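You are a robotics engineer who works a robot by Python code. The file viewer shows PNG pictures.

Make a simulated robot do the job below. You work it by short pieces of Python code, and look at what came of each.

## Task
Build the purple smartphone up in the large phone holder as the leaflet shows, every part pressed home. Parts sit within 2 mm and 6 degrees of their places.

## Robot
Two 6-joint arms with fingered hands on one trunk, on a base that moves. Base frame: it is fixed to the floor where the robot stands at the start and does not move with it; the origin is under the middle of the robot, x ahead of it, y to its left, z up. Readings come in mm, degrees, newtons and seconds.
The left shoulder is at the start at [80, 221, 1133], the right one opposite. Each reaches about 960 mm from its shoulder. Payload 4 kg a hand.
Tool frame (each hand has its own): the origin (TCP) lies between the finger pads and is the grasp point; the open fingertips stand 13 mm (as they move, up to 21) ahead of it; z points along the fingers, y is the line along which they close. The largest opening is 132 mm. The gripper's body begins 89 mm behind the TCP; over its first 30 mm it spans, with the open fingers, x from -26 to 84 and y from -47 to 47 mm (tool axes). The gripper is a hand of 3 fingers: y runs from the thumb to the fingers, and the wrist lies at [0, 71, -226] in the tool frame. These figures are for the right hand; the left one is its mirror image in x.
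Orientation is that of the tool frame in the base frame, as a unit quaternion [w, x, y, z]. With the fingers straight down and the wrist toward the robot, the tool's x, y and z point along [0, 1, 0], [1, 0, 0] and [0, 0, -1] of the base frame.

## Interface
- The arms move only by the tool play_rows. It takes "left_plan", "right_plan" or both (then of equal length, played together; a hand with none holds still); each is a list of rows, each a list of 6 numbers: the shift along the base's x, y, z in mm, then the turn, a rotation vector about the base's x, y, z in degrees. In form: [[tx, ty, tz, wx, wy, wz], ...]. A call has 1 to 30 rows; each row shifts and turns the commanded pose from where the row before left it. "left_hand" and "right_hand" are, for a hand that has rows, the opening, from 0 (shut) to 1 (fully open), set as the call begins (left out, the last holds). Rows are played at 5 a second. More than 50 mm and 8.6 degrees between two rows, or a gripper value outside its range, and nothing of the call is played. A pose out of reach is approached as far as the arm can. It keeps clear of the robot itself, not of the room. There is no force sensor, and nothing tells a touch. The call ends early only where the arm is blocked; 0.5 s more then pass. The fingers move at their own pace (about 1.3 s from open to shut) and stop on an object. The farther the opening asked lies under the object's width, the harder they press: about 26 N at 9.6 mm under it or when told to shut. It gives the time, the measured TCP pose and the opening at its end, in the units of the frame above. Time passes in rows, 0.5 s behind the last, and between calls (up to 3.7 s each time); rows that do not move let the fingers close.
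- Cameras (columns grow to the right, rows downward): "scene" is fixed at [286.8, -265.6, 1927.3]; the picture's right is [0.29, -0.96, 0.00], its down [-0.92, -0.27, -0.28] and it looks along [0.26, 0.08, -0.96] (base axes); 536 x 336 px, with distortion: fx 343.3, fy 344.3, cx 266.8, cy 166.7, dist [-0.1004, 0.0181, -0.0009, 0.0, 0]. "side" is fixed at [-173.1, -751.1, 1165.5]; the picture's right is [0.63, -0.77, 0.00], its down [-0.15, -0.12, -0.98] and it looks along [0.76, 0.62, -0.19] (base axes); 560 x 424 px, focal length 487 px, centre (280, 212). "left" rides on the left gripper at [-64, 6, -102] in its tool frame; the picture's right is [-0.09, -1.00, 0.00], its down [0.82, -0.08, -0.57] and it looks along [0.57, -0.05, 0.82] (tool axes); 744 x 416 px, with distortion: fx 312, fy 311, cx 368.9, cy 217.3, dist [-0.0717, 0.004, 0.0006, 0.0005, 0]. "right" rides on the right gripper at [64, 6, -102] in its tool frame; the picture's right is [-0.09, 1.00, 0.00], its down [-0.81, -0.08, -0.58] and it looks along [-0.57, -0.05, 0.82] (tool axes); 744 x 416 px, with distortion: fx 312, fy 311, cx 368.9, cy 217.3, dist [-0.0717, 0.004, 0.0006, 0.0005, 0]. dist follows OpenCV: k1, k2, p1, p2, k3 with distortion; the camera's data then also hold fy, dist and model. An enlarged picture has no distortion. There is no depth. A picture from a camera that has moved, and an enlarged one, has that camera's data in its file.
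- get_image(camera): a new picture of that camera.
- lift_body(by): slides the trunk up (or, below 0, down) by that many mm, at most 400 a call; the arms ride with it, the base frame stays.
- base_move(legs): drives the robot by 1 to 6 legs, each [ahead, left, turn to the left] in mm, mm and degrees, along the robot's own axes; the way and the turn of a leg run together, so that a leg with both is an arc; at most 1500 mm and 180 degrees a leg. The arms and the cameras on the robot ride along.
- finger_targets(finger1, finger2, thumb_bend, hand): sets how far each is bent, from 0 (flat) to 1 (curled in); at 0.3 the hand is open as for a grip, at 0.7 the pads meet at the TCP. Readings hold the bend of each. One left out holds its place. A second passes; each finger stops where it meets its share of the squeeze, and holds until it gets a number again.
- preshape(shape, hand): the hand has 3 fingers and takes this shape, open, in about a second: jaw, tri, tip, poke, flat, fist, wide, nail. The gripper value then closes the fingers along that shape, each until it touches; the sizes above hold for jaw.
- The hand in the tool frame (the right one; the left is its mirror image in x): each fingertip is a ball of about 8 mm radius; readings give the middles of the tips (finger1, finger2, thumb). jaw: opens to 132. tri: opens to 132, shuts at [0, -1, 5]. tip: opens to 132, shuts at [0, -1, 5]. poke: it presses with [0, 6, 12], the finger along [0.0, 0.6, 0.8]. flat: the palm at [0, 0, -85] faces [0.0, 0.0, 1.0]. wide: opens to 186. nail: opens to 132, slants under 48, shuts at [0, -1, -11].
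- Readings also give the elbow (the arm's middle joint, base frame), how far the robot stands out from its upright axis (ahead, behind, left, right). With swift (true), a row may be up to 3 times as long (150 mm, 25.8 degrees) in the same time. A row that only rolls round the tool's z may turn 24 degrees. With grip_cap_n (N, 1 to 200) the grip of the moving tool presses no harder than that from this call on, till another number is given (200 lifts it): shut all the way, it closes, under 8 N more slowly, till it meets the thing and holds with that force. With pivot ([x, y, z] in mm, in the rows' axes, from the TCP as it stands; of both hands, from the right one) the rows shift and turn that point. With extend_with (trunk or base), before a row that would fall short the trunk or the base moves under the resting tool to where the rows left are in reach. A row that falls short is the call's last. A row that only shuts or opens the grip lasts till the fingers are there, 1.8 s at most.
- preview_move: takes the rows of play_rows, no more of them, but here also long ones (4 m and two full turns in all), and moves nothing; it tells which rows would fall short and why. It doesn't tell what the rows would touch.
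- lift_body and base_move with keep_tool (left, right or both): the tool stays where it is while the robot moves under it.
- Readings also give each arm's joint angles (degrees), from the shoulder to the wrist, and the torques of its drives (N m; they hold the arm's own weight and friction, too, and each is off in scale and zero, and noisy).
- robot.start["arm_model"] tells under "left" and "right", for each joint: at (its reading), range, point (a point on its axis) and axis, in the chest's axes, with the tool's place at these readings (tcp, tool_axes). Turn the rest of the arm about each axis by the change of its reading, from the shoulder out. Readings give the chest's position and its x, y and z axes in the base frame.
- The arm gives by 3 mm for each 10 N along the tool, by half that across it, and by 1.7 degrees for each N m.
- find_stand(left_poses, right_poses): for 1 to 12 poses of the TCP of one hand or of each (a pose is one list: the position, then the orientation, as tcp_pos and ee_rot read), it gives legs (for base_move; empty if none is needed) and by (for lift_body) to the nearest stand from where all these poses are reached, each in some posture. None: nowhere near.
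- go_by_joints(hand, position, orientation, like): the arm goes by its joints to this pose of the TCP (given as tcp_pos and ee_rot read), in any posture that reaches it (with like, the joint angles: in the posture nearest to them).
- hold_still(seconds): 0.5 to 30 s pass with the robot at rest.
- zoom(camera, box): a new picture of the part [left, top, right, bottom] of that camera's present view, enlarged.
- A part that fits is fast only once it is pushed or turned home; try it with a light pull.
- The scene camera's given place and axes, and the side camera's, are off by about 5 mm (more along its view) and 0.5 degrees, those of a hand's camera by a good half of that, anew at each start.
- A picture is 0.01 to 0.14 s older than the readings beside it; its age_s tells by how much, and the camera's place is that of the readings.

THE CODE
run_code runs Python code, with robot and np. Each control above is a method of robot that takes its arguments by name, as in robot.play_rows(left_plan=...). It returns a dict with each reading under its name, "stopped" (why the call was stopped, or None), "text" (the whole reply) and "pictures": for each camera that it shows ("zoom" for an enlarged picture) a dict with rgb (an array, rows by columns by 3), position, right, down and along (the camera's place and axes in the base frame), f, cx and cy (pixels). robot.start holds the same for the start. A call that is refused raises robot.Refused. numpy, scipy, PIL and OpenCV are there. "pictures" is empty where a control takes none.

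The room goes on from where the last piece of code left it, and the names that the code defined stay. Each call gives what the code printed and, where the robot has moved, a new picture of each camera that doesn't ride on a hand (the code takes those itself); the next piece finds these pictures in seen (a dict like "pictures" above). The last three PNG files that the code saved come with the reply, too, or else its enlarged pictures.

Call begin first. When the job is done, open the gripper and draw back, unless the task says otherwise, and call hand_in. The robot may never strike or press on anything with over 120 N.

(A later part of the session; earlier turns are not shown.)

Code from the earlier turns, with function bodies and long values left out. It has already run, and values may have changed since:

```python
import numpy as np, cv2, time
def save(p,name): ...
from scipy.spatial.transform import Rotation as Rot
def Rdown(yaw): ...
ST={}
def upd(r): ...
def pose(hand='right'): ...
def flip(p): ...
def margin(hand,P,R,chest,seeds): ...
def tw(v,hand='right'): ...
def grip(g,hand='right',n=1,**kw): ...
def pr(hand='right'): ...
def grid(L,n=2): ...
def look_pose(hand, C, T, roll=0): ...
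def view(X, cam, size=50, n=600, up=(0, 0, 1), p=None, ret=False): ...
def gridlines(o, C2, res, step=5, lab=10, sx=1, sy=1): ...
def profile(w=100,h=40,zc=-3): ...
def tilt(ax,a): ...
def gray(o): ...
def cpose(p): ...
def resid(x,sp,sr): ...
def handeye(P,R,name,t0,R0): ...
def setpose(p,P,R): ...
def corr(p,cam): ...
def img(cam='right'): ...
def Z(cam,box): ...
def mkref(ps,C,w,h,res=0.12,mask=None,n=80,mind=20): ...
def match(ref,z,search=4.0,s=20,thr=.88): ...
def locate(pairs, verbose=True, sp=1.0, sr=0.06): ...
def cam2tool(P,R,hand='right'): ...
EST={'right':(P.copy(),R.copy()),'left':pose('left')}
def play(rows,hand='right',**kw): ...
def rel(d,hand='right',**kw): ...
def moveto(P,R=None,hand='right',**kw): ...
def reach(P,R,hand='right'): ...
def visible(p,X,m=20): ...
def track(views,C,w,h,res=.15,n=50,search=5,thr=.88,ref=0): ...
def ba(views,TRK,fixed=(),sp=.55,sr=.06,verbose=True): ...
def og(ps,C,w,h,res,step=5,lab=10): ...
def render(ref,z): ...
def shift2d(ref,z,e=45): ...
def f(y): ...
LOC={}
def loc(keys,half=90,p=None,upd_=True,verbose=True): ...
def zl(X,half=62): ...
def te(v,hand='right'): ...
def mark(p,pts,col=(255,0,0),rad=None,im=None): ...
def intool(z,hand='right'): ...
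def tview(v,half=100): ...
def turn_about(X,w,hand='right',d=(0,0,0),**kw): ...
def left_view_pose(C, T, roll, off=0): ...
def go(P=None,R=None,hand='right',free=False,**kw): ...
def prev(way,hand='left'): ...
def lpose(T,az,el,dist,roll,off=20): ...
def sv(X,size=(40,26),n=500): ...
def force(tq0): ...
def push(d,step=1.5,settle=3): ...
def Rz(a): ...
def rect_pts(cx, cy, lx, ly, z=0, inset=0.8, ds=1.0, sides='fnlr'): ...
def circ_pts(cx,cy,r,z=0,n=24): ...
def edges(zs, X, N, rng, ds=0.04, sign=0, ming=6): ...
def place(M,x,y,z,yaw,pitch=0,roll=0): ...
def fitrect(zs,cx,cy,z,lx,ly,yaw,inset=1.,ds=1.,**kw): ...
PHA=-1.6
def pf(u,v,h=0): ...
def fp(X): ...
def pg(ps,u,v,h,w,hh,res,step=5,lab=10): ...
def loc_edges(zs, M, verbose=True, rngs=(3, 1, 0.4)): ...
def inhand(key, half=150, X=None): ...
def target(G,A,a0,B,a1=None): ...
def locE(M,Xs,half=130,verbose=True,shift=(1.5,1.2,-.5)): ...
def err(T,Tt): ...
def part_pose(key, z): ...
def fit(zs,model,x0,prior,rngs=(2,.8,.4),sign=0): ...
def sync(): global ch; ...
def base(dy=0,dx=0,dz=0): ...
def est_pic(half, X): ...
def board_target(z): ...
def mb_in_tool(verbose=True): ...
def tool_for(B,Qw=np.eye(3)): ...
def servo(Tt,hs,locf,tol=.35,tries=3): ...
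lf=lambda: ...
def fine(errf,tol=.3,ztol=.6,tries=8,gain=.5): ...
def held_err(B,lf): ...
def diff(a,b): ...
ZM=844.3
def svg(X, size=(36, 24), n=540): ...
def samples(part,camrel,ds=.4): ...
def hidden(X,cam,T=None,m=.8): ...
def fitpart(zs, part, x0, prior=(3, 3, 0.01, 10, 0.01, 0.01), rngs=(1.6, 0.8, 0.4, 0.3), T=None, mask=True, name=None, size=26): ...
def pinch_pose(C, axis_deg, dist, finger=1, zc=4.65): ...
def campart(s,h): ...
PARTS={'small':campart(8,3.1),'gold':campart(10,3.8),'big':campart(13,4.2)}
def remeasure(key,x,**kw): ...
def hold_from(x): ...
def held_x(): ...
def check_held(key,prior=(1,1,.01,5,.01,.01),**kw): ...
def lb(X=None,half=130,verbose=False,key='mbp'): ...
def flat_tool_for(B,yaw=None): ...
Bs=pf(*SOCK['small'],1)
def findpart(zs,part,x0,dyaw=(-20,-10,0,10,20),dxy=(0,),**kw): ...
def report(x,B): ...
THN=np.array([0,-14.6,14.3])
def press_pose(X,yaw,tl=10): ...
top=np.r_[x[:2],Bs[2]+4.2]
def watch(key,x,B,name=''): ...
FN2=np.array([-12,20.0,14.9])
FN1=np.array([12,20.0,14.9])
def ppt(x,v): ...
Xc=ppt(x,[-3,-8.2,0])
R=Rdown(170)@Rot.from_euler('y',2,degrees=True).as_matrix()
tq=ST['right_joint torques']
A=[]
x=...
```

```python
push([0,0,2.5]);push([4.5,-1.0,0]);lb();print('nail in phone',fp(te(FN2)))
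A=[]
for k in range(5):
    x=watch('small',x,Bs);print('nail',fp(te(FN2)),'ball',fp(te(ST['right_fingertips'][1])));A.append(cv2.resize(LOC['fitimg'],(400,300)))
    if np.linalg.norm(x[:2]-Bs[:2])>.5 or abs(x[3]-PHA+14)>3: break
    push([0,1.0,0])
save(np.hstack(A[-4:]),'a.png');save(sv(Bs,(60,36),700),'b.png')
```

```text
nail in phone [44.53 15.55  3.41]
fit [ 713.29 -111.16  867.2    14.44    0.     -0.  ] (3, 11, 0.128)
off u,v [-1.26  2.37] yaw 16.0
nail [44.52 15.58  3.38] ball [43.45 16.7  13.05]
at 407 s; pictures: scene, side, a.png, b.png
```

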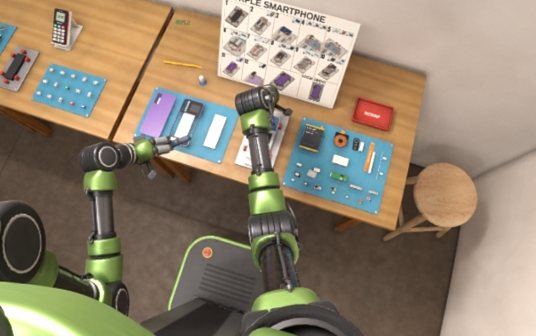

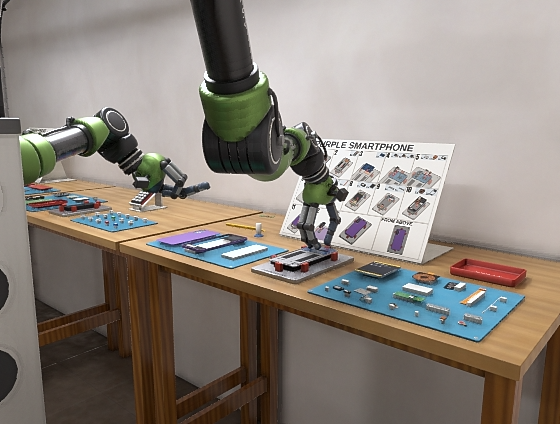

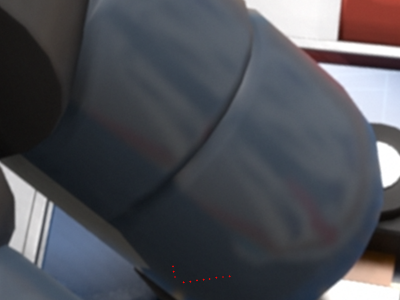

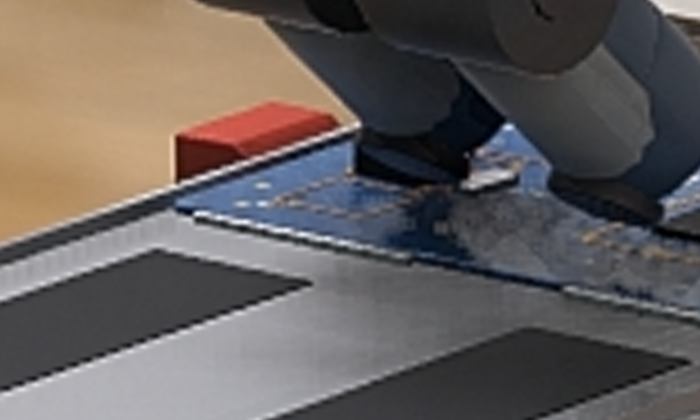

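```python
push([-1.5,-1.5,0]);rel([0,0,22],step=6);grip(.35);lb()
z=zl(pf(47,22,2),75);save(pg(z,47,20,1,36,30,.04,1,5),'a.png')
x=findpart(z,PARTS['small'],np.r_[pf(49,22,1),PHA],dxy=(-2,0,2),name='b.png');report(x,Bs)
```

```text
fit [ 724.47 -113.36  867.2    -5.5    -0.      0.  ] (73, 75, 0.01)
off u,v [9.98 0.48] yaw -3.9
at 411 s; pictures: scene, side, a.png, b.png
```

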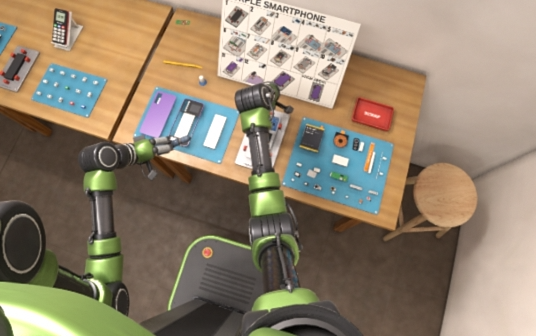

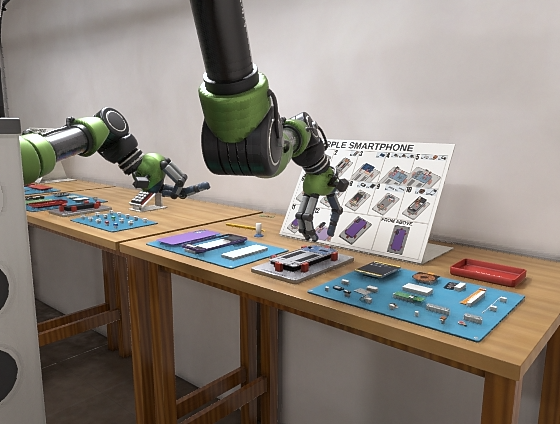

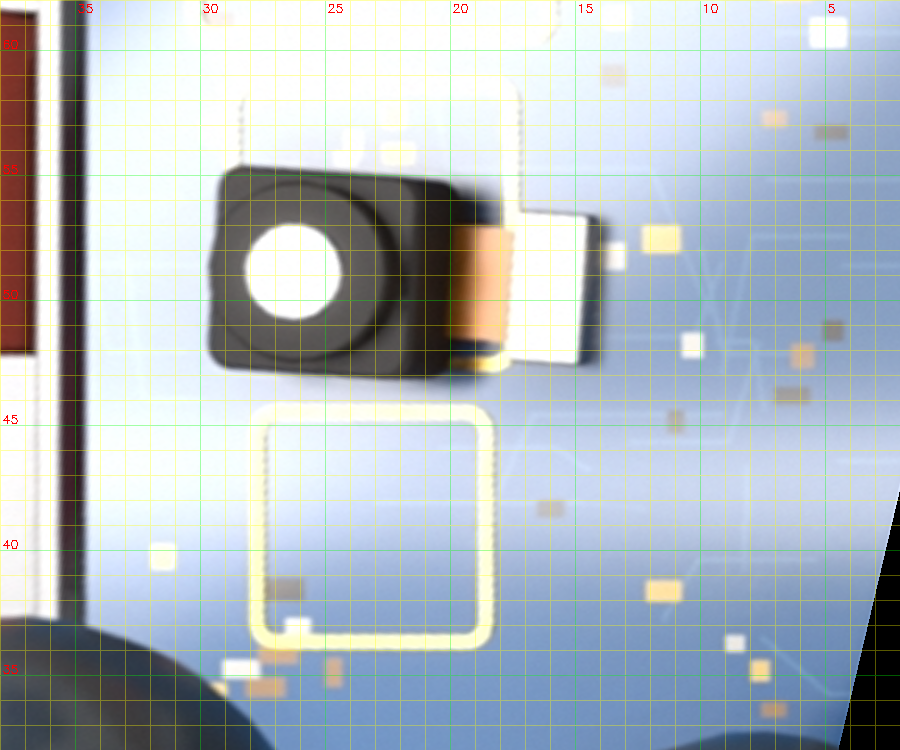

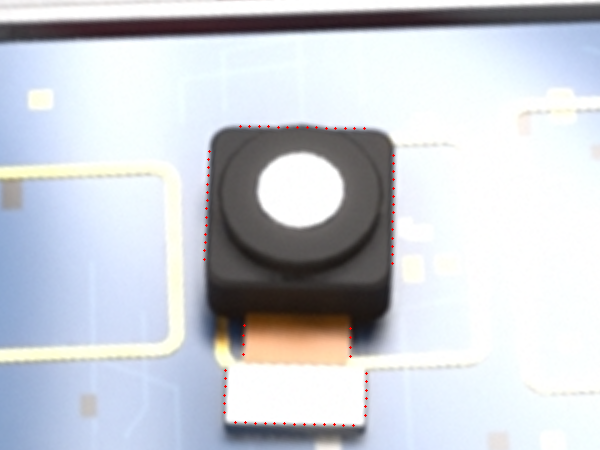

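```python
top=np.r_[x[:2],Bs[2]+4.8]
Pp,Rp=press_pose(top,140)
grip(.08);go(Pp+[0,0,10],Rp,step=6);lb();go(Pp+[0,0,1.5],Rp,step=3);lb();print(te(THN)-top);tq=ST['right_joint torques']
push(list(-(te(THN)-top)+[0,0,-.6]),step=1);print('F',force(tq))
A=[]
def watch(key,x,B,name='',d=None):
    lb();x=fitpart(zl(x[:3],62),PARTS[key],x if d is None else x+np.r_[d,0,0,0],name=name,rngs=(1.5,.7,.3));report(x,B);return x
x=watch('small',x,Bs);print('nail-part',te(THN)-top)
for k in range(2):
    push([-2,0,0],step=.7);print('F',force(tq));x=watch('small',x,Bs,d=[-1,0,0]);print('nail-part',te(THN)-np.r_[x[:2],top[2]]);A.append(LOC['fitimg'])
save(np.hstack(A),'a.png')
```

```text
[ 0.11 -0.17  1.99]
F 1.1395711757902651
fit [ 723.42 -113.19  867.2     3.3    -0.      0.  ] (20, 47, 0.089)
off u,v [8.93 0.62] yaw 4.9
nail-part [0.34 0.37 0.11]
F 3.238105409343274
fit [ 722.29 -113.2   867.2    -3.48   -0.      0.  ] (45, 45, 0.013)
off u,v [7.8  0.58] yaw -1.9
nail-part [ 0.73 -0.18  0.27]
F 6.63346385651803
fit [ 721.62 -113.82  867.2    -2.89   -0.      0.  ] (34, 34, 0.011)
off u,v [ 7.14 -0.06] yaw -1.3
nail-part [-0.45  0.75  0.59]
at 420 s; pictures: scene, side, a.png
```

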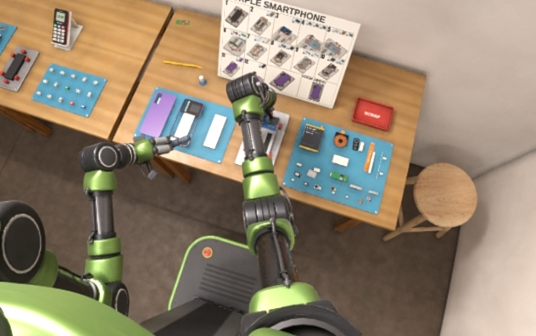

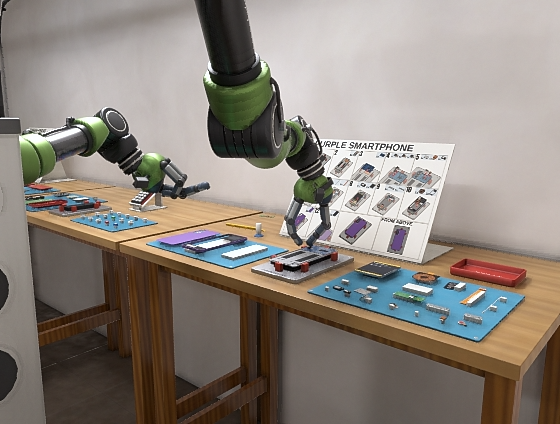

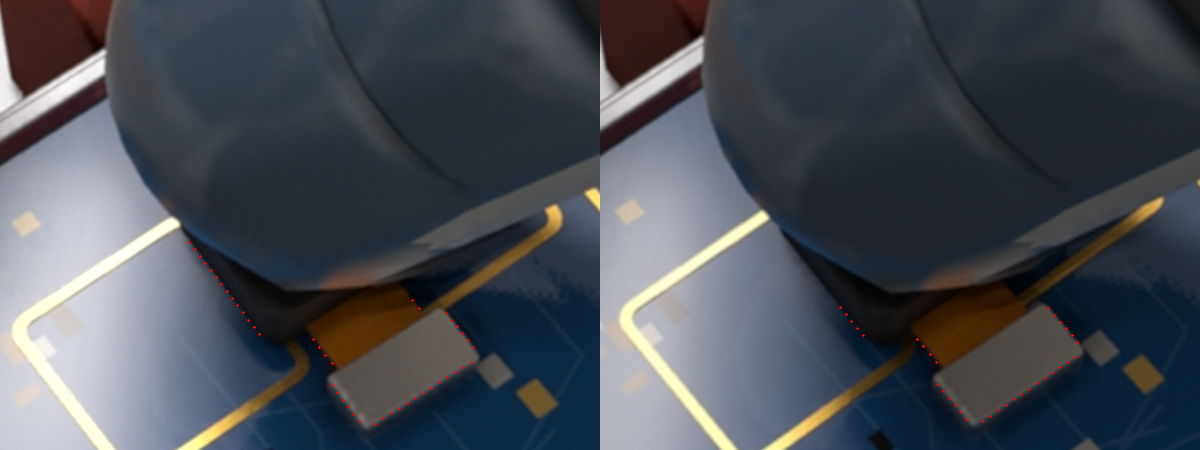

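```python
push([1,0,3],step=1); lb(); rel([0,0,16],step=6); grip(.3); lb()
x=findpart(zl(x[:3],62),PARTS['small'],x,name='a.png');report(x,Bs);pr()
```

```text
fit [ 721.31 -113.7   867.2    -3.07   -0.      0.  ] (72, 75, 0.037)
off u,v [6.83 0.05] yaw -1.5
[711.5, -105.8, 906.8] 39.0 jaw [0.58, 0.58, 0.59] [[12.0, 27.2, 5.6], [-12.2, 29.0, 5.5], [-0.2, -27.2, 3.2]]
at 424 s; pictures: scene, side, a.png
```

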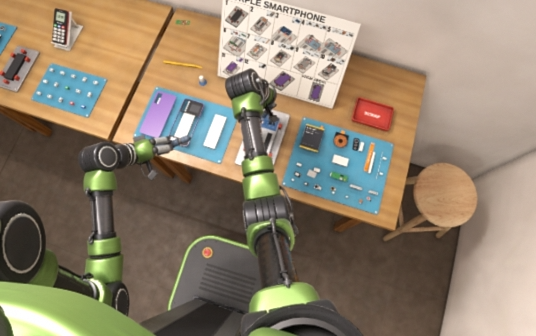

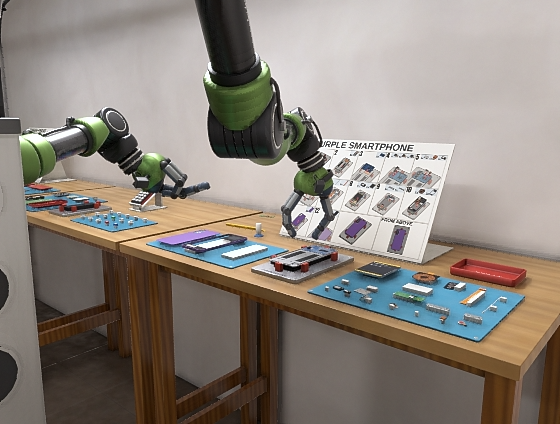

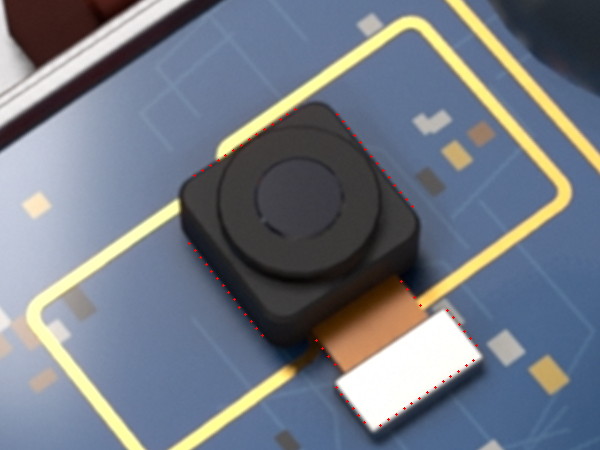

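```python
Xs=ppt(x,[4+8,-.3,1.3]);Pp,Rp=press_pose(Xs,170,8)
grip(.15);THN=np.array([0,-19.2,14.3]);Pp,Rp=press_pose(Xs,170,8);print(reach(Pp,Rp)[0])
go(Pp+[0,0,12],Rp,step=8);lb();go(Pp,Rp,step=3)
A=[];d=[0,0,0]
for k in range(14):
    x=watch('small',x,Bs,d=d);n=fp(te(THN));o=(fp(x[:3])-fp(Bs))[:2];print('nail-part',n-fp(x[:3]));A.append(cv2.resize(LOC['fitimg'],(400,300)))
    if o[0]<.5 or abs(x[3]-PHA)>9 or abs(o[1])>1.3: break
    gapn=n[0]-fp(x[:3])[0];st=min(1.5,max(.6,o[0]*.7));moving=o[0]<6.5;d=[-st if moving else 0,0,0]
    push([-st,np.clip(fp(x[:3])[1]-.3-n[1]-.08*(x[3]-PHA),-.5,.5)*.6,np.clip(2.3-n[2],-.5,.5)*.6])
save(np.hstack(A[-4:]),'a.png')
```

```text
30.619506211372993
fit [ 721.28 -113.69  867.2    -3.88   -0.      0.  ] (61, 68, 0.024)
off u,v [6.8  0.06] yaw -2.3
nail-part [11.5  -0.17  1.75]
fit [ 721.25 -113.7   867.2    -3.78   -0.      0.  ] (50, 58, 0.019)
off u,v [6.77 0.05] yaw -2.2
nail-part [ 9.86 -0.43  1.28]
fit [ 721.25 -113.71  867.2    -3.43   -0.      0.  ] (55, 56, 0.025)
off u,v [6.77 0.03] yaw -1.8
nail-part [ 8.84 -0.41  1.52]
fit [ 720.05 -113.42  867.2    -2.69   -0.      0.  ] (53, 53, 0.032)
off u,v [5.56 0.3 ] yaw -1.1
nail-part [8.82 0.01 1.05]
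fit [ 718.22 -113.43  867.2    -2.51   -0.      0.  ] (55, 55, 0.03)
off u,v [3.74 0.23] yaw -0.9
nail-part [ 8.9  -0.1   1.09]
fit [ 715.82 -113.64  867.2    -3.02   -0.      0.  ] (54, 54, 0.024)
off u,v [ 1.34 -0.04] yaw -1.4
nail-part [ 8.88 -0.41  1.16]
fit [ 715.19 -113.63  867.2    -2.88    0.      0.  ] (56, 56, 0.033)
off u,v [ 0.71 -0.05] yaw -1.3
nail-part [ 8.54 -0.43  1.42]
fit [ 715.22 -113.61  867.2    -3.1     0.      0.  ] (56, 57, 0.029)
off u,v [ 0.74 -0.03] yaw -1.5
nail-part [ 8.59 -0.47  1.45]
fit [ 714.07 -113.52  867.2    -0.44    0.      0.  ] (44, 55, 0.049)
off u,v [-0.41  0.02] yaw 1.2
nail-part [ 8.95 -0.59  1.14]
at 437 s; pictures: scene, side, a.png
```

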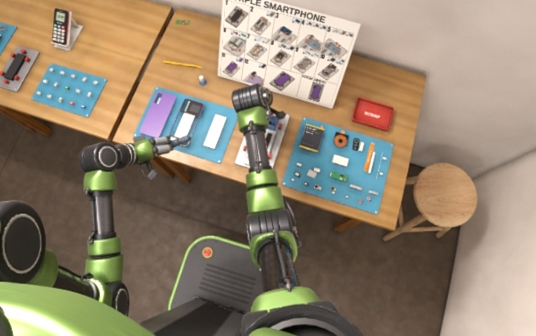

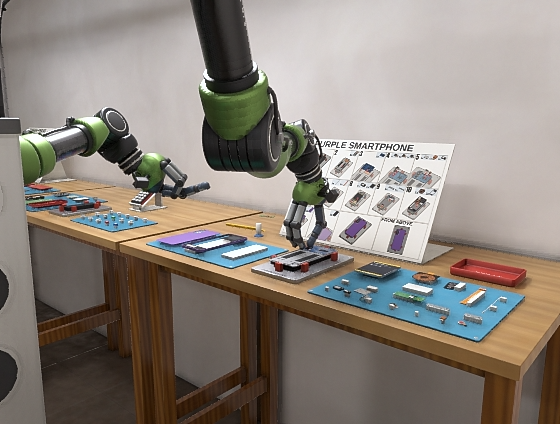

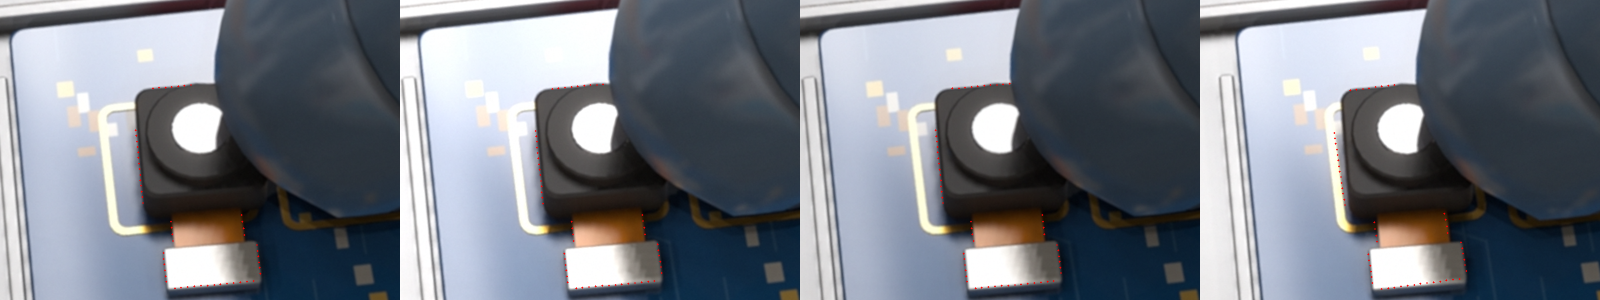

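```python
push([2,0,0]);rel([0,0,10],step=4);x=watch('small',x,Bs)
THN8=np.array([0,-14.6,14.3])
def press_on(top,yaw=140,tl=10,depths=(1,2,2,2,1.5),cb=None,locf=None,lift=16):
    global THN
    locf=locf or lb;THN=THN8;Pp,Rp=press_pose(top,yaw,tl)
    go(Pp+[0,0,8],Rp,step=8,right_hand=.08);locf();go(Pp+[0,0,2],Rp,step=3);locf();e=top-te(THN);tq=ST['right_joint torques']
    push(list(e*[.7,.7,1]),step=1);tot=0
    for d in depths:
        push([0,0,-d],step=1);tot+=d;print('depth',tot,'F',round(force(tq),1),end=' | ')
        if cb: cb()
    push([0,0,tot+3],step=2);locf();rel([0,0,lift],step=6)
def cb():
    global x
    x=watch('small',x,Bs)
press_on(np.r_[x[:2],Bs[2]+4.8],cb=cb)
grip(.3);x=watch('small',x,Bs,'a.png')
```

```text
fit [ 714.06 -113.48  867.2    -3.11    0.      0.  ] (73, 75, 0.036)
off u,v [-0.42  0.07] yaw -1.5
depth 1 F 1.9 | fit [ 714.5  -113.71  867.2    -3.44    0.      0.  ] (30, 35, 0.009)
off u,v [ 0.02 -0.15] yaw -1.8
depth 3 F 5.9 | fit [ 714.49 -113.74  867.2    -3.56    0.      0.  ] (30, 34, 0.007)
off u,v [ 0.02 -0.18] yaw -2.0
depth 5 F 9.1 | fit [ 714.49 -113.75  867.2    -3.39    0.      0.  ] (32, 38, 0.01)
off u,v [ 0.01 -0.19] yaw -1.8
depth 7 F 11.3 | fit [ 714.13 -113.75  867.2    -0.88    0.      0.  ] (41, 46, 0.037)
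off u,v [-0.34 -0.2 ] yaw 0.7
depth 8.5 F 13.2 | fit [ 714.06 -113.78  867.2    -0.48    0.      0.  ] (32, 38, 0.052)
off u,v [-0.42 -0.23] yaw 1.1
fit [ 714.42 -113.57  867.2    -2.55    0.      0.  ] (58, 75, 0.049)
off u,v [-0.06 -0.02] yaw -1.0
at 454 s; pictures: scene, side, a.png
```

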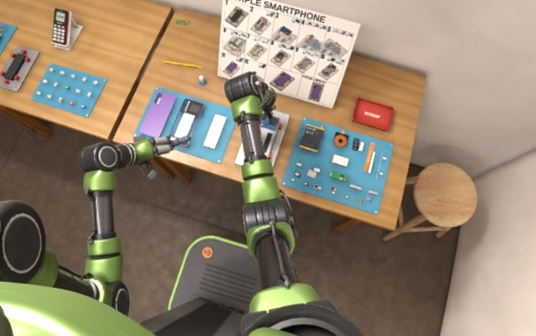

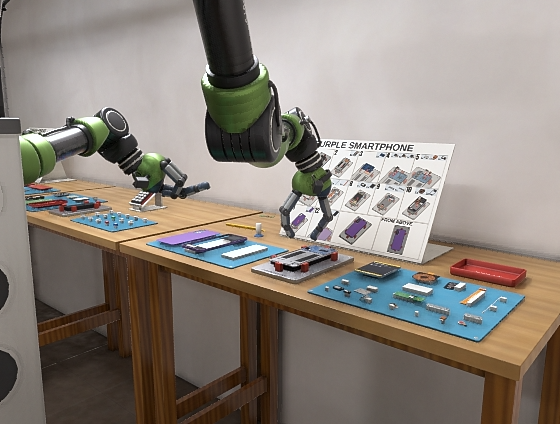

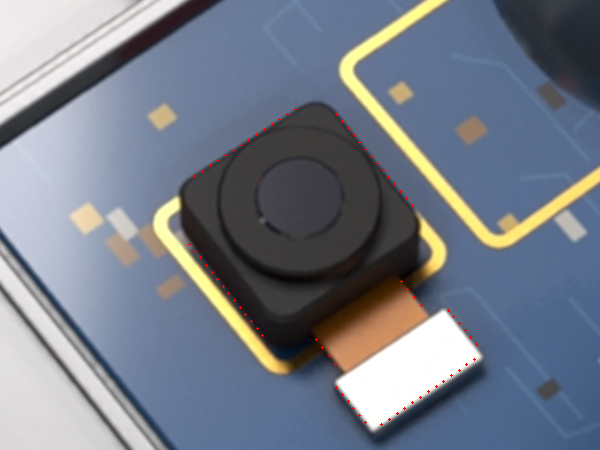

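```python
Xs=ppt(x,[10.5,-.3,1.3]);THN=np.array([0,-19.2,14.3]);Pp,Rp=press_pose(Xs,170,8)
go(Pp+[0,0,12],Rp,step=8,right_hand=.15);lb();go(Pp,Rp,step=3);tq=np.array(ST['right_joint torques'])
for k in range(6):
    x=watch('small',x,Bs);n=fp(te(THN));print('nail-part',n-fp(x[:3]),'dtq',(np.array(ST['right_joint torques'])-tq)[[1,3]],ST['right_fingertips'][2])
    if n[0]-fp(x[:3])[0]<7.9 or np.linalg.norm(x[:2]-Bs[:2])>.6 or k==5: break
    push([-.7,0,0])
push([3,0,0]);rel([0,0,20],step=6);grip(.3);x=watch('small',x,Bs,'a.png')
```

```text
fit [ 714.09 -113.53  867.2    -1.08    0.      0.  ] (50, 59, 0.051)
off u,v [-0.39  0.02] yaw 0.5
nail-part [10.61 -0.67  1.42] dtq [0. 0.] [-0.1, -18.8, 4.1]
fit [ 714.04 -113.5   867.2    -0.92    0.      0.  ] (49, 58, 0.046)
off u,v [-0.44  0.04] yaw 0.7
nail-part [ 9.77 -0.71  1.06] dtq [-0.4  -0.73] [-0.1, -18.8, 4.1]
fit [ 714.04 -113.51  867.2    -0.91    0.      0.  ] (47, 56, 0.031)
off u,v [-0.44  0.04] yaw 0.7
nail-part [ 8.84 -0.84  1.37] dtq [0.46 0.07] [-0.1, -18.8, 4.1]
fit [ 714.09 -113.54  867.2    -1.04    0.      0.  ] (48, 58, 0.044)
off u,v [-0.4   0.01] yaw 0.6
nail-part [ 8.33 -0.8   1.4 ] dtq [-1.49 -0.59] [-0.3, -19.9, 3.8]
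fit [ 714.23 -113.56  867.2    -2.48    0.      0.  ] (37, 54, 0.067)
off u,v [-0.25 -0.  ] yaw -0.9
nail-part [ 7.91 -0.88  1.18] dtq [-0.82 -0.81] [0.2, -18.9, 3.4]
fit [ 714.34 -113.61  867.2    -3.18    0.      0.  ] (42, 51, 0.039)
off u,v [-0.14 -0.06] yaw -1.6
nail-part [ 6.84 -0.94  1.48] dtq [-1.13 -0.55] [0.2, -18.9, 3.4]
fit [ 714.35 -113.56  867.2    -3.34    0.      0.  ] (62, 75, 0.046)
off u,v [-0.13  0.  ] yaw -1.7
at 466 s; pictures: scene, side, a.png
```

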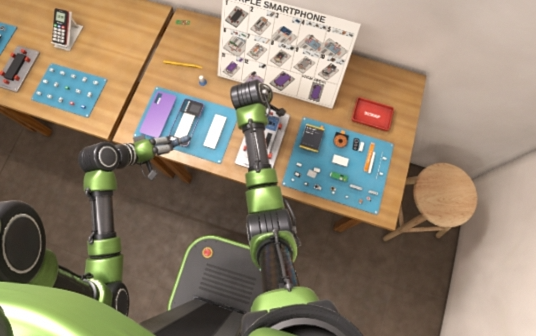

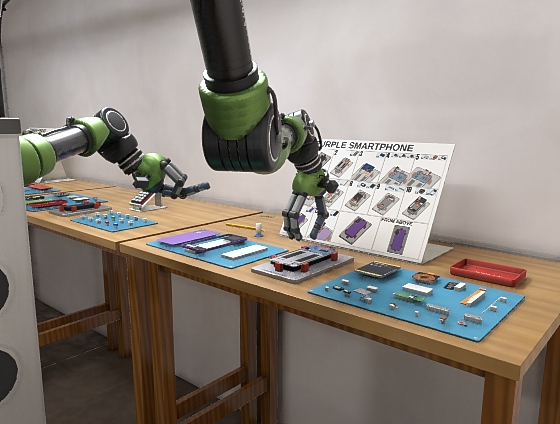

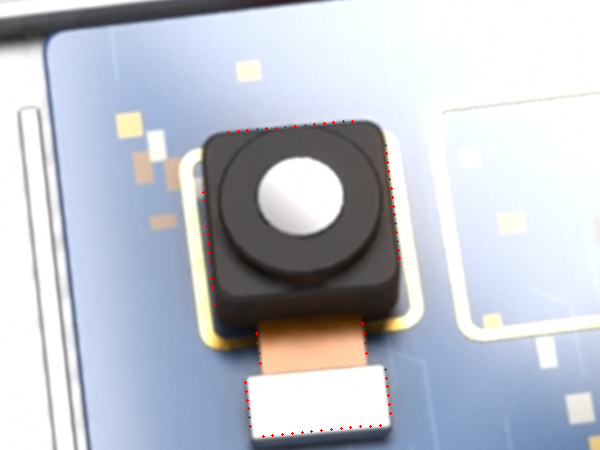

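```python
for by,h in ((-110,1467),(-110,1420),(0,1467),(0,1500),(60,1467)):
    print(by,h,[int(margin('right',P_,Rdown(y_),[112,by,h],[[-10,20,0,80,-30,-80,-100]])[1]) for P_,y_ in [([572,-399,843],60),([572,-399,875],60),(pf(53,23,2),61),(pf(53,23,20),61),(pf(53,23,2),115),([585,-380,843],151),(pf(53,23,2),151)]])
```

```text
-110 1467 [5, 1, -11, -5, 23, 23, 39]
-110 1420 [-2, -16, 4, 0, 21, 21, 40]
0 1467 [15, 10, 8, 4, 30, 2, 44]
0 1500 [19, 15, -9, 8, 32, 3, 44]
60 1467 [20, 16, 8, 5, 33, -15, 37]
at 466 s; pictures: none, as the robot has not moved
```

```python
go([640,-300,925],Rdown(100));base(dy=110)
grip(.8);go([590,-400,900],Rdown(80));loc(['gb'],half=120)
xs=findpart(zl([572,-400,846],62),PARTS['gold'],[572.1,-399.1,ZM,-3],dyaw=(0,),name='');A=[LOC['fitimg']]
upd(robot.preshape(shape='nail',hand='right'));grip(.09,grip_cap_n=5);pr()
def nail_pose(C,axis_deg,dist,finger=1,tl=2.):
    a=np.degrees(np.arcsin(12/dist));R=Rdown(axis_deg-a*finger)@Rot.from_euler('x',tl,degrees=True).as_matrix();return np.array(C,float)-R@[6*finger,0,-1.5],R
Pp,Rp=nail_pose(xs[:3],90+xs[3],22.4);print(Pp,reach(Pp,Rp)[0],Rp@[0,20,0])
go(Pp+[0,0,18],Rp,step=8);xs=remeasure('gold',xs,mask=False,name='');A.append(LOC['fitimg']);save(grid(A),'a.png');save(flip(LOC['p']),'b.png')
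```

```text
None [110.3, -1.7, 0.0]
chest [ 113.9    1.5 1467.2]
off by [ 0.6  0.7 -3.6] [-0.11  0.01  0.24] [15.1, 6.7, 0.0, 93.8, -40.1, -94.6, -100.6]
loc n 20 [ 0.4   0.62  0.91 -0.01 -0.02  0.03] res 0.014
tool [ 589.72 -399.49  898.42] [-0.02  0.09 -9.81] est-vis [ 0.46 -0.3   0.5 ]
fit [ 572.98 -398.97  844.3    -6.94    0.     -0.  ] (43, 90, 0.094)
[590.6, -399.3, 896.4] 11.7 nail [0.72, 0.72, 0.53] [[12.8, 14.1, -10.6], [-12.2, 13.6, -10.3], [0.3, -14.7, -12.2]]
[ 577.59 -402.82  842.8 ] 9.877112810761062 [12.67 15.46 -0.7 ]
fit [ 572.98 -398.97  844.3    -6.94    0.     -0.  ] (0, 90, 9)
at 482 s; pictures: scene, side, a.png, b.png
```

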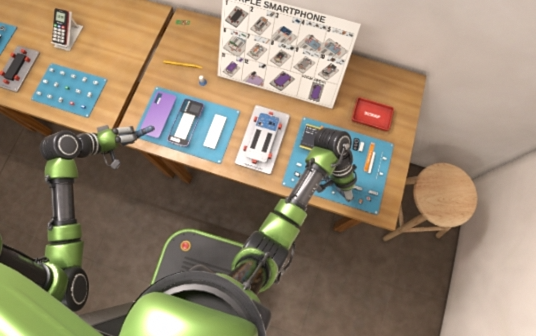

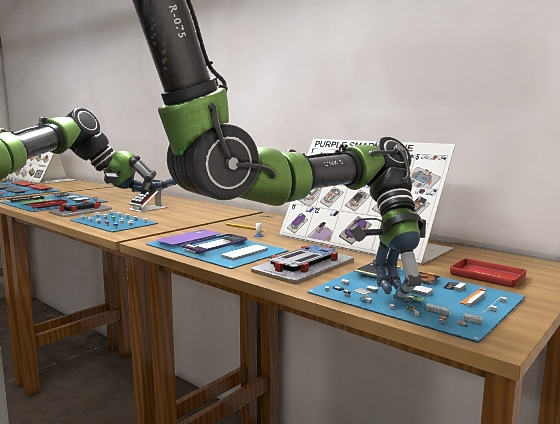

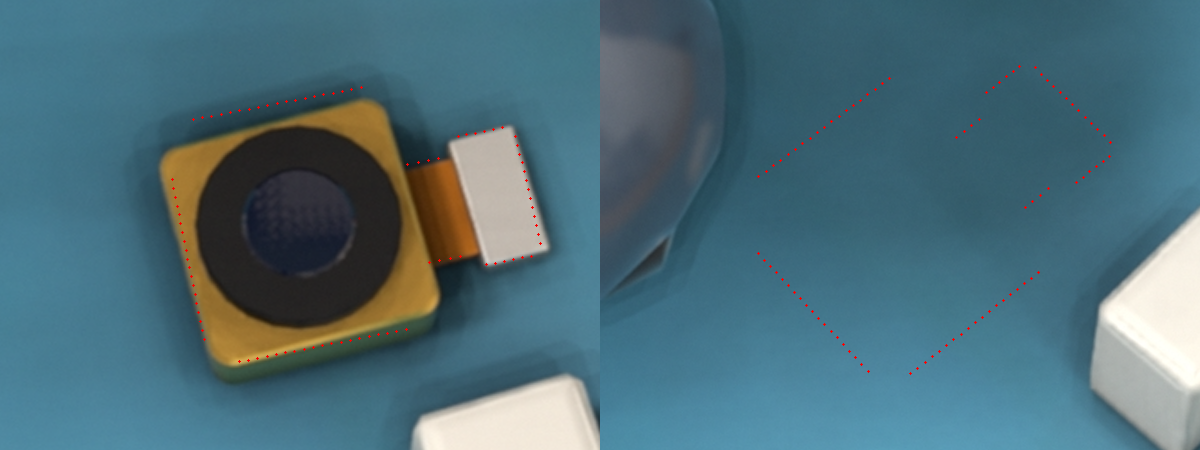

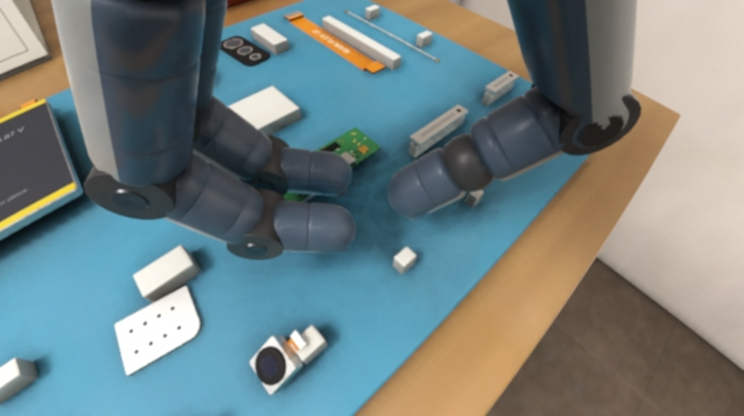

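```python
pr();print(EST['right'][0])
save(sv([580,-400,852],(130,70),1100),'a.png')
save(Z('side',[300,250,530,350]),'b.png')
save(Z('scene',[275,105,405,225]),'c.png')
```

```text
[579.3, -402.2, 860.6] 11.7 nail [0.72, 0.72, 0.53] [[12.8, 14.1, -10.6], [-12.2, 13.6, -10.3], [0.3, -14.7, -12.2]]
[ 578.1  -402.63  860.74]
at 482 s; pictures: a.png, b.png, c.png
```

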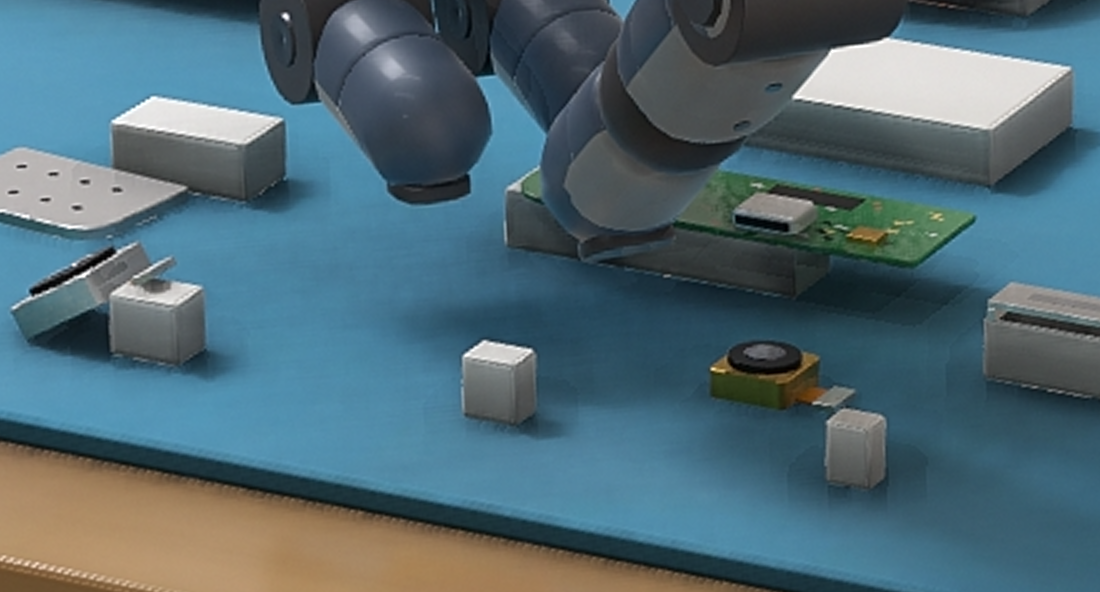

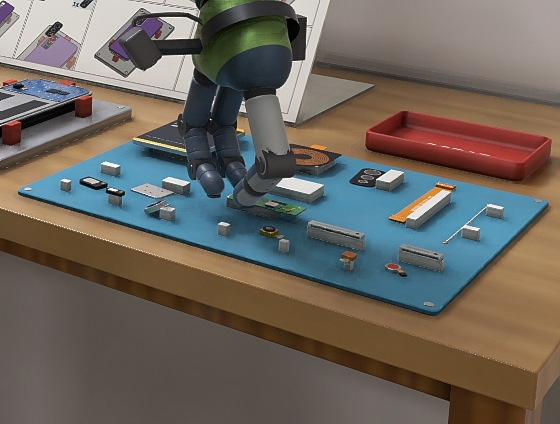

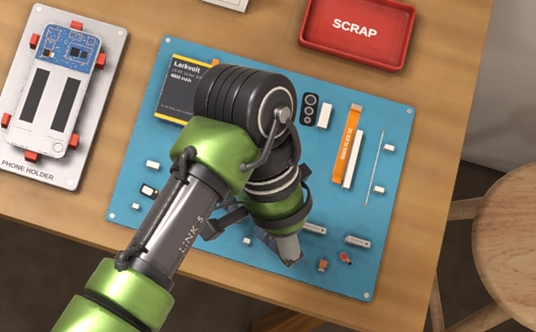

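```python
rel([0,0,25],step=8);grip(.8);go([590,-425,890],Rdown(80),step=10);loc(['gb'],half=120)
z=zl([575,-432,846],75);save(og(z,[572,-435,848],50,40,.06,1,5),'a.png')
```

```text
loc n 20 [ 0.11  0.07  1.29  0.12 -0.01 -0.05] res 0.018
tool [ 588.98 -425.95  890.99] [  0.04   0.1  -10.02] est-vis [ 0.66  0.74 -1.56]
at 486 s; pictures: scene, side, a.png
```

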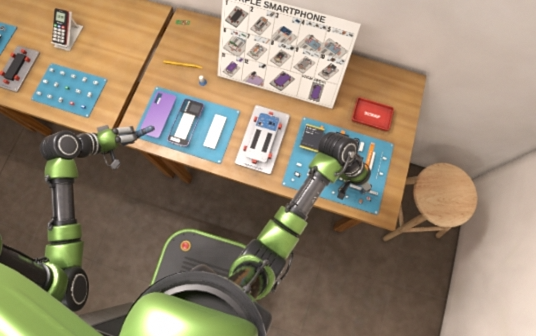

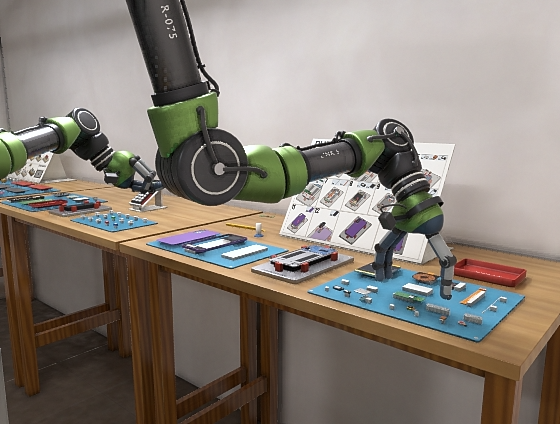

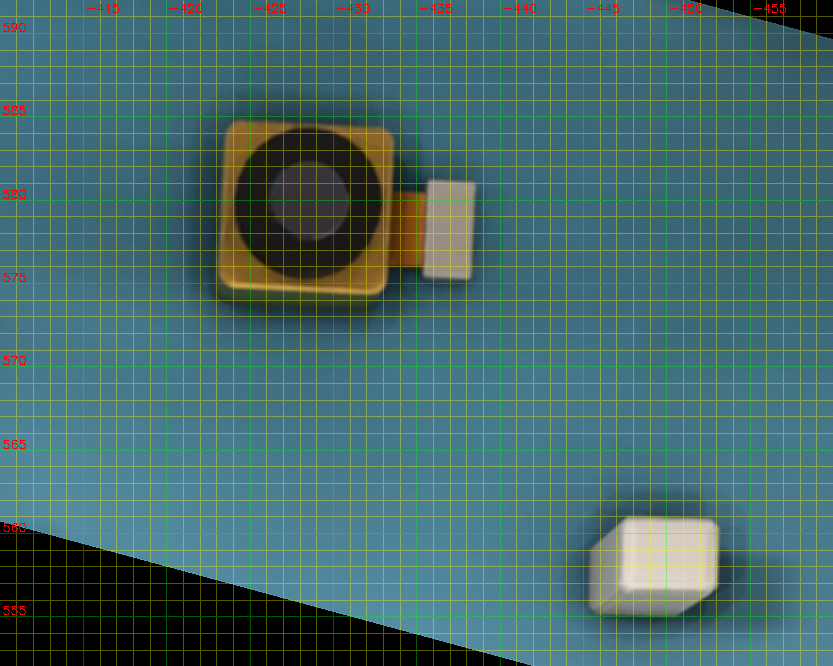

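```python
PARTS['gold']=dict(h=3.8,boxes=[(0,0,10,10,3.8,3.8,1.3,'fnl'),(0,-8.7,6,3.0,.6,.6,.5,'fnrl'),(0,-6,4.6,2,.2,.2,.3,'fn')])
xs=fitpart(z,PARTS['gold'],[579.5,-427.4,ZM,-3],name='');A=[LOC['fitimg']]
grip(.1,grip_cap_n=5)
Pp,Rp=nail_pose(xs[:3],90+xs[3],22.4);print(Pp,reach(Pp,Rp)[0])
go(Pp+[0,0,20],Rp,step=6);xs=remeasure('gold',xs,name='');A.append(LOC['fitimg'])
Pp,Rp=nail_pose(xs[:3],90+xs[3],22.4);go(Pp+[0,0,8],Rp,step=4);xs=remeasure('gold',xs,name='');A.append(LOC['fitimg'])
save(grid(A,3),'a.png');save(sv(xs[:3]+[0,0,5],(60,36),800),'b.png')
```

```text
fit [ 579.5  -428.82  844.3    -1.4    -0.      0.  ] (76, 103, 0.061)
[ 584.46 -432.2   842.8 ] 15.699423974623997
fit [ 579.92 -428.63  844.3    -1.7    -0.      0.  ] (68, 103, 0.065)
fit [ 578.78 -428.48  844.3    -1.46   -0.      0.  ] (61, 102, 0.071)
at 492 s; pictures: scene, side, a.png, b.png
```

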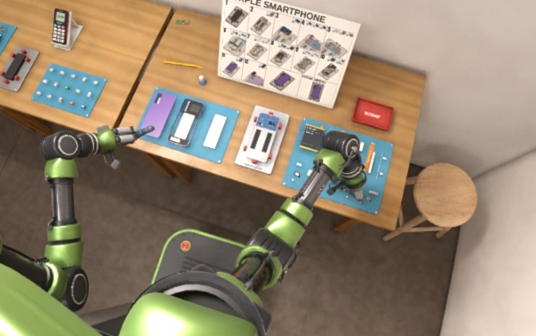

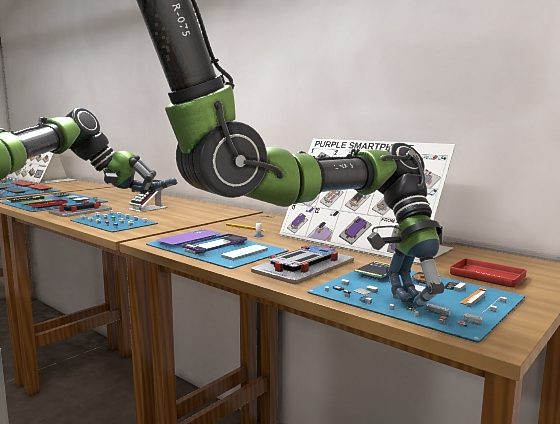

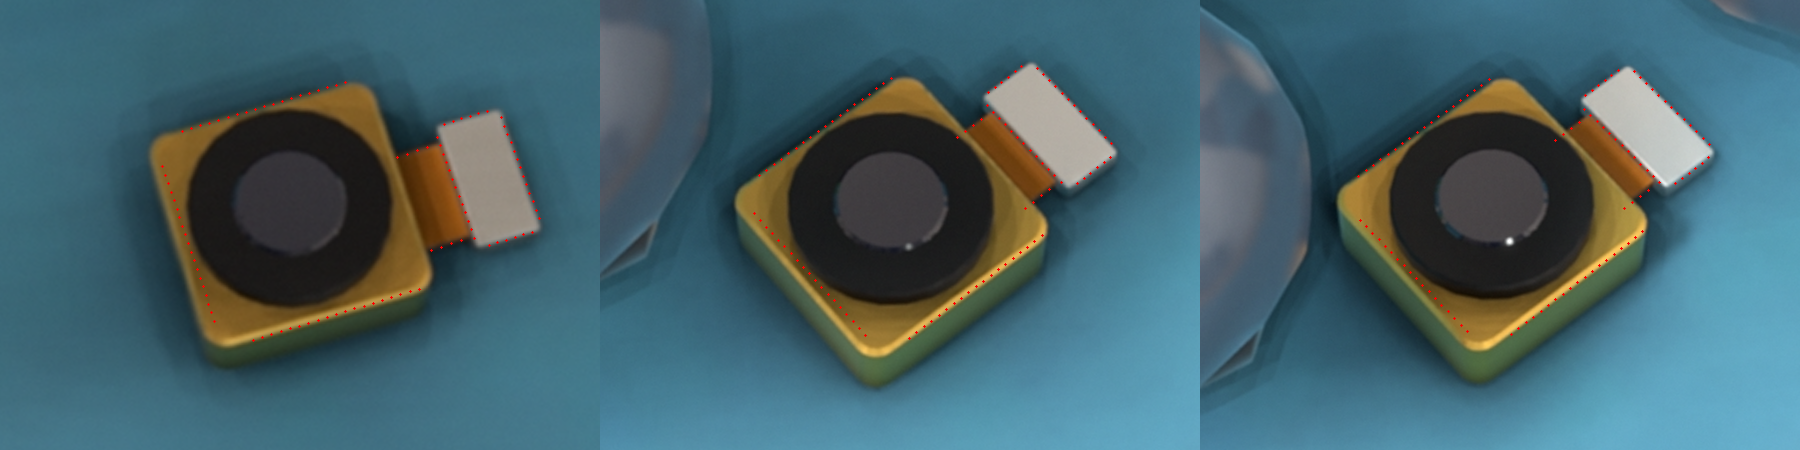

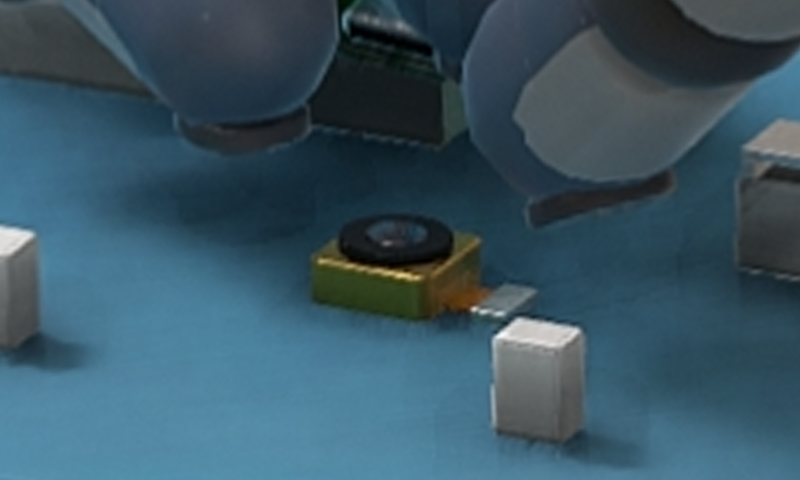

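```python
PARTS['gold']=dict(h=3.8,boxes=[(0,0,10.1,10.1,3.8,3.8,1.3,'fnl'),(0,-9.15,6,3.0,.6,.6,.5,'fnrl'),(0,-6.3,4.6,2,.2,.2,.3,'fn')])
xs=remeasure('gold',xs);Pp,Rp=nail_pose(xs[:3],90+xs[3],22.4);go(Pp+[0,0,2.5],Rp,step=3);tq=ST['right_joint torques']
for k in range(5):
    push([0,0,-1]);f=force(tq);print(EST['right'][0][2].round(1),ST['right_tcp_pos'][2],round(f,1))
    if f>2.2: break
xs=remeasure('gold',xs,name='');print('off',nail_pose(xs[:3],90+xs[3],22.4)[0]-EST['right'][0]);A=[LOC['fitimg']];B=[sv(xs[:3]+[0,0,4],(45,30),600)];pr()
save(np.vstack([A[0],B[0]]),'a.png')
```

```text
fit [ 578.83 -428.06  844.3    -1.68   -0.      0.  ] (87, 103, 0.064)
off by [2.43 0.67 4.6 ] [ 0.37 -0.61 -0.11] [18.9, 12.5, 0.0, 77.9, -40.3, -100.2, -78.4]
848.9 850.1 2.3
fit [ 580.05 -427.15  844.3    -2.15   -0.      0.  ] (57, 103, 0.063)
off [-1.24  0.21 -6.1 ]
[586.8, -431.0, 850.1] 12.9 nail [0.71, 0.72, 0.52] [[12.1, 14.8, -11.5], [-11.8, 13.1, -11.1], [-0.3, -16.2, -11.5]]
at 495 s; pictures: scene, side, a.png
```

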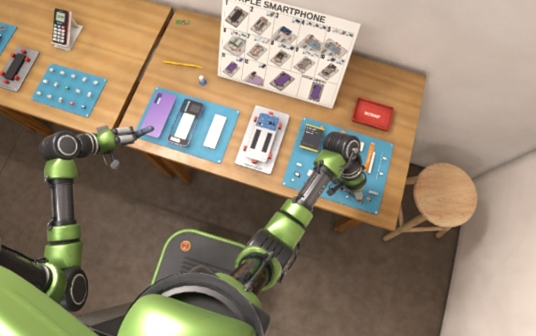

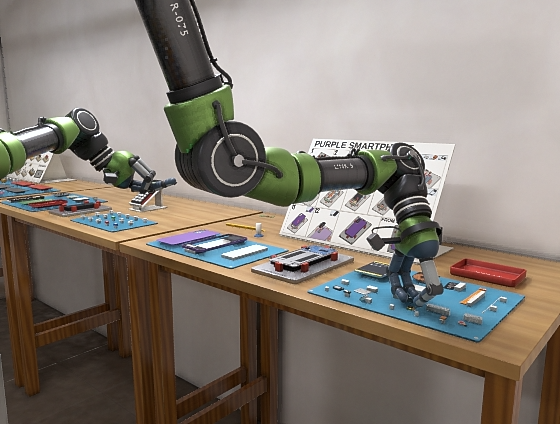

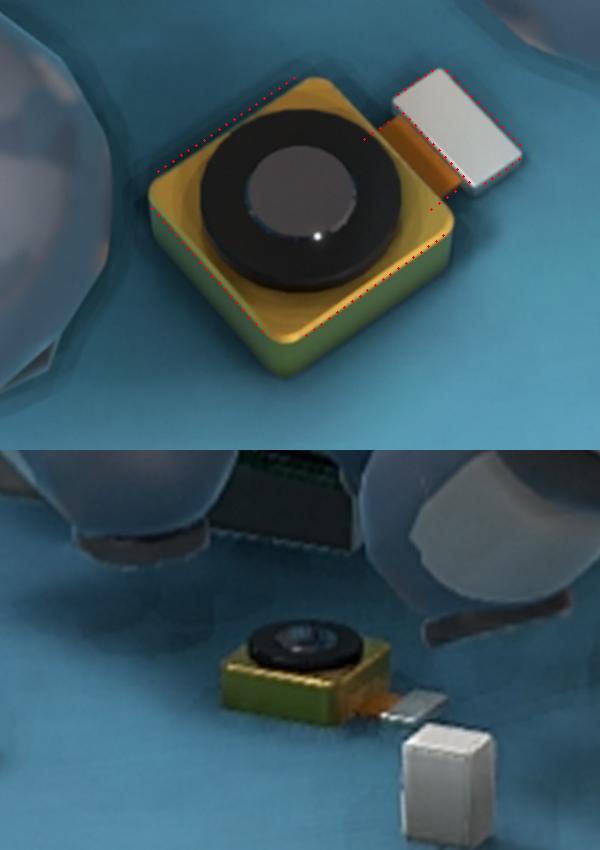

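```python
push([0,0,10],step=3);EST['right']=pose();rel([0,0,28],step=8);grip(.8);go([600,-420,895],Rdown(88.4),step=10);loc(['gb'],half=120)
save(og([zl(X,110) for X in ([610,-412,850],[570,-420,850])],[592,-420,852.3],100,85,.1),'a.png');save(sv([600,-420,850],(90,40),900),'b.png')
```

```text
loc n 1 [-0.91 -2.21 -0.35 -0.01  0.01 -0.01] res 0.002
tool [ 599.43 -422.59  895.5 ] [-0.19  0.09 -1.57] est-vis [ 0.81  2.53 -0.74]
at 501 s; pictures: scene, side, a.png, b.png
```

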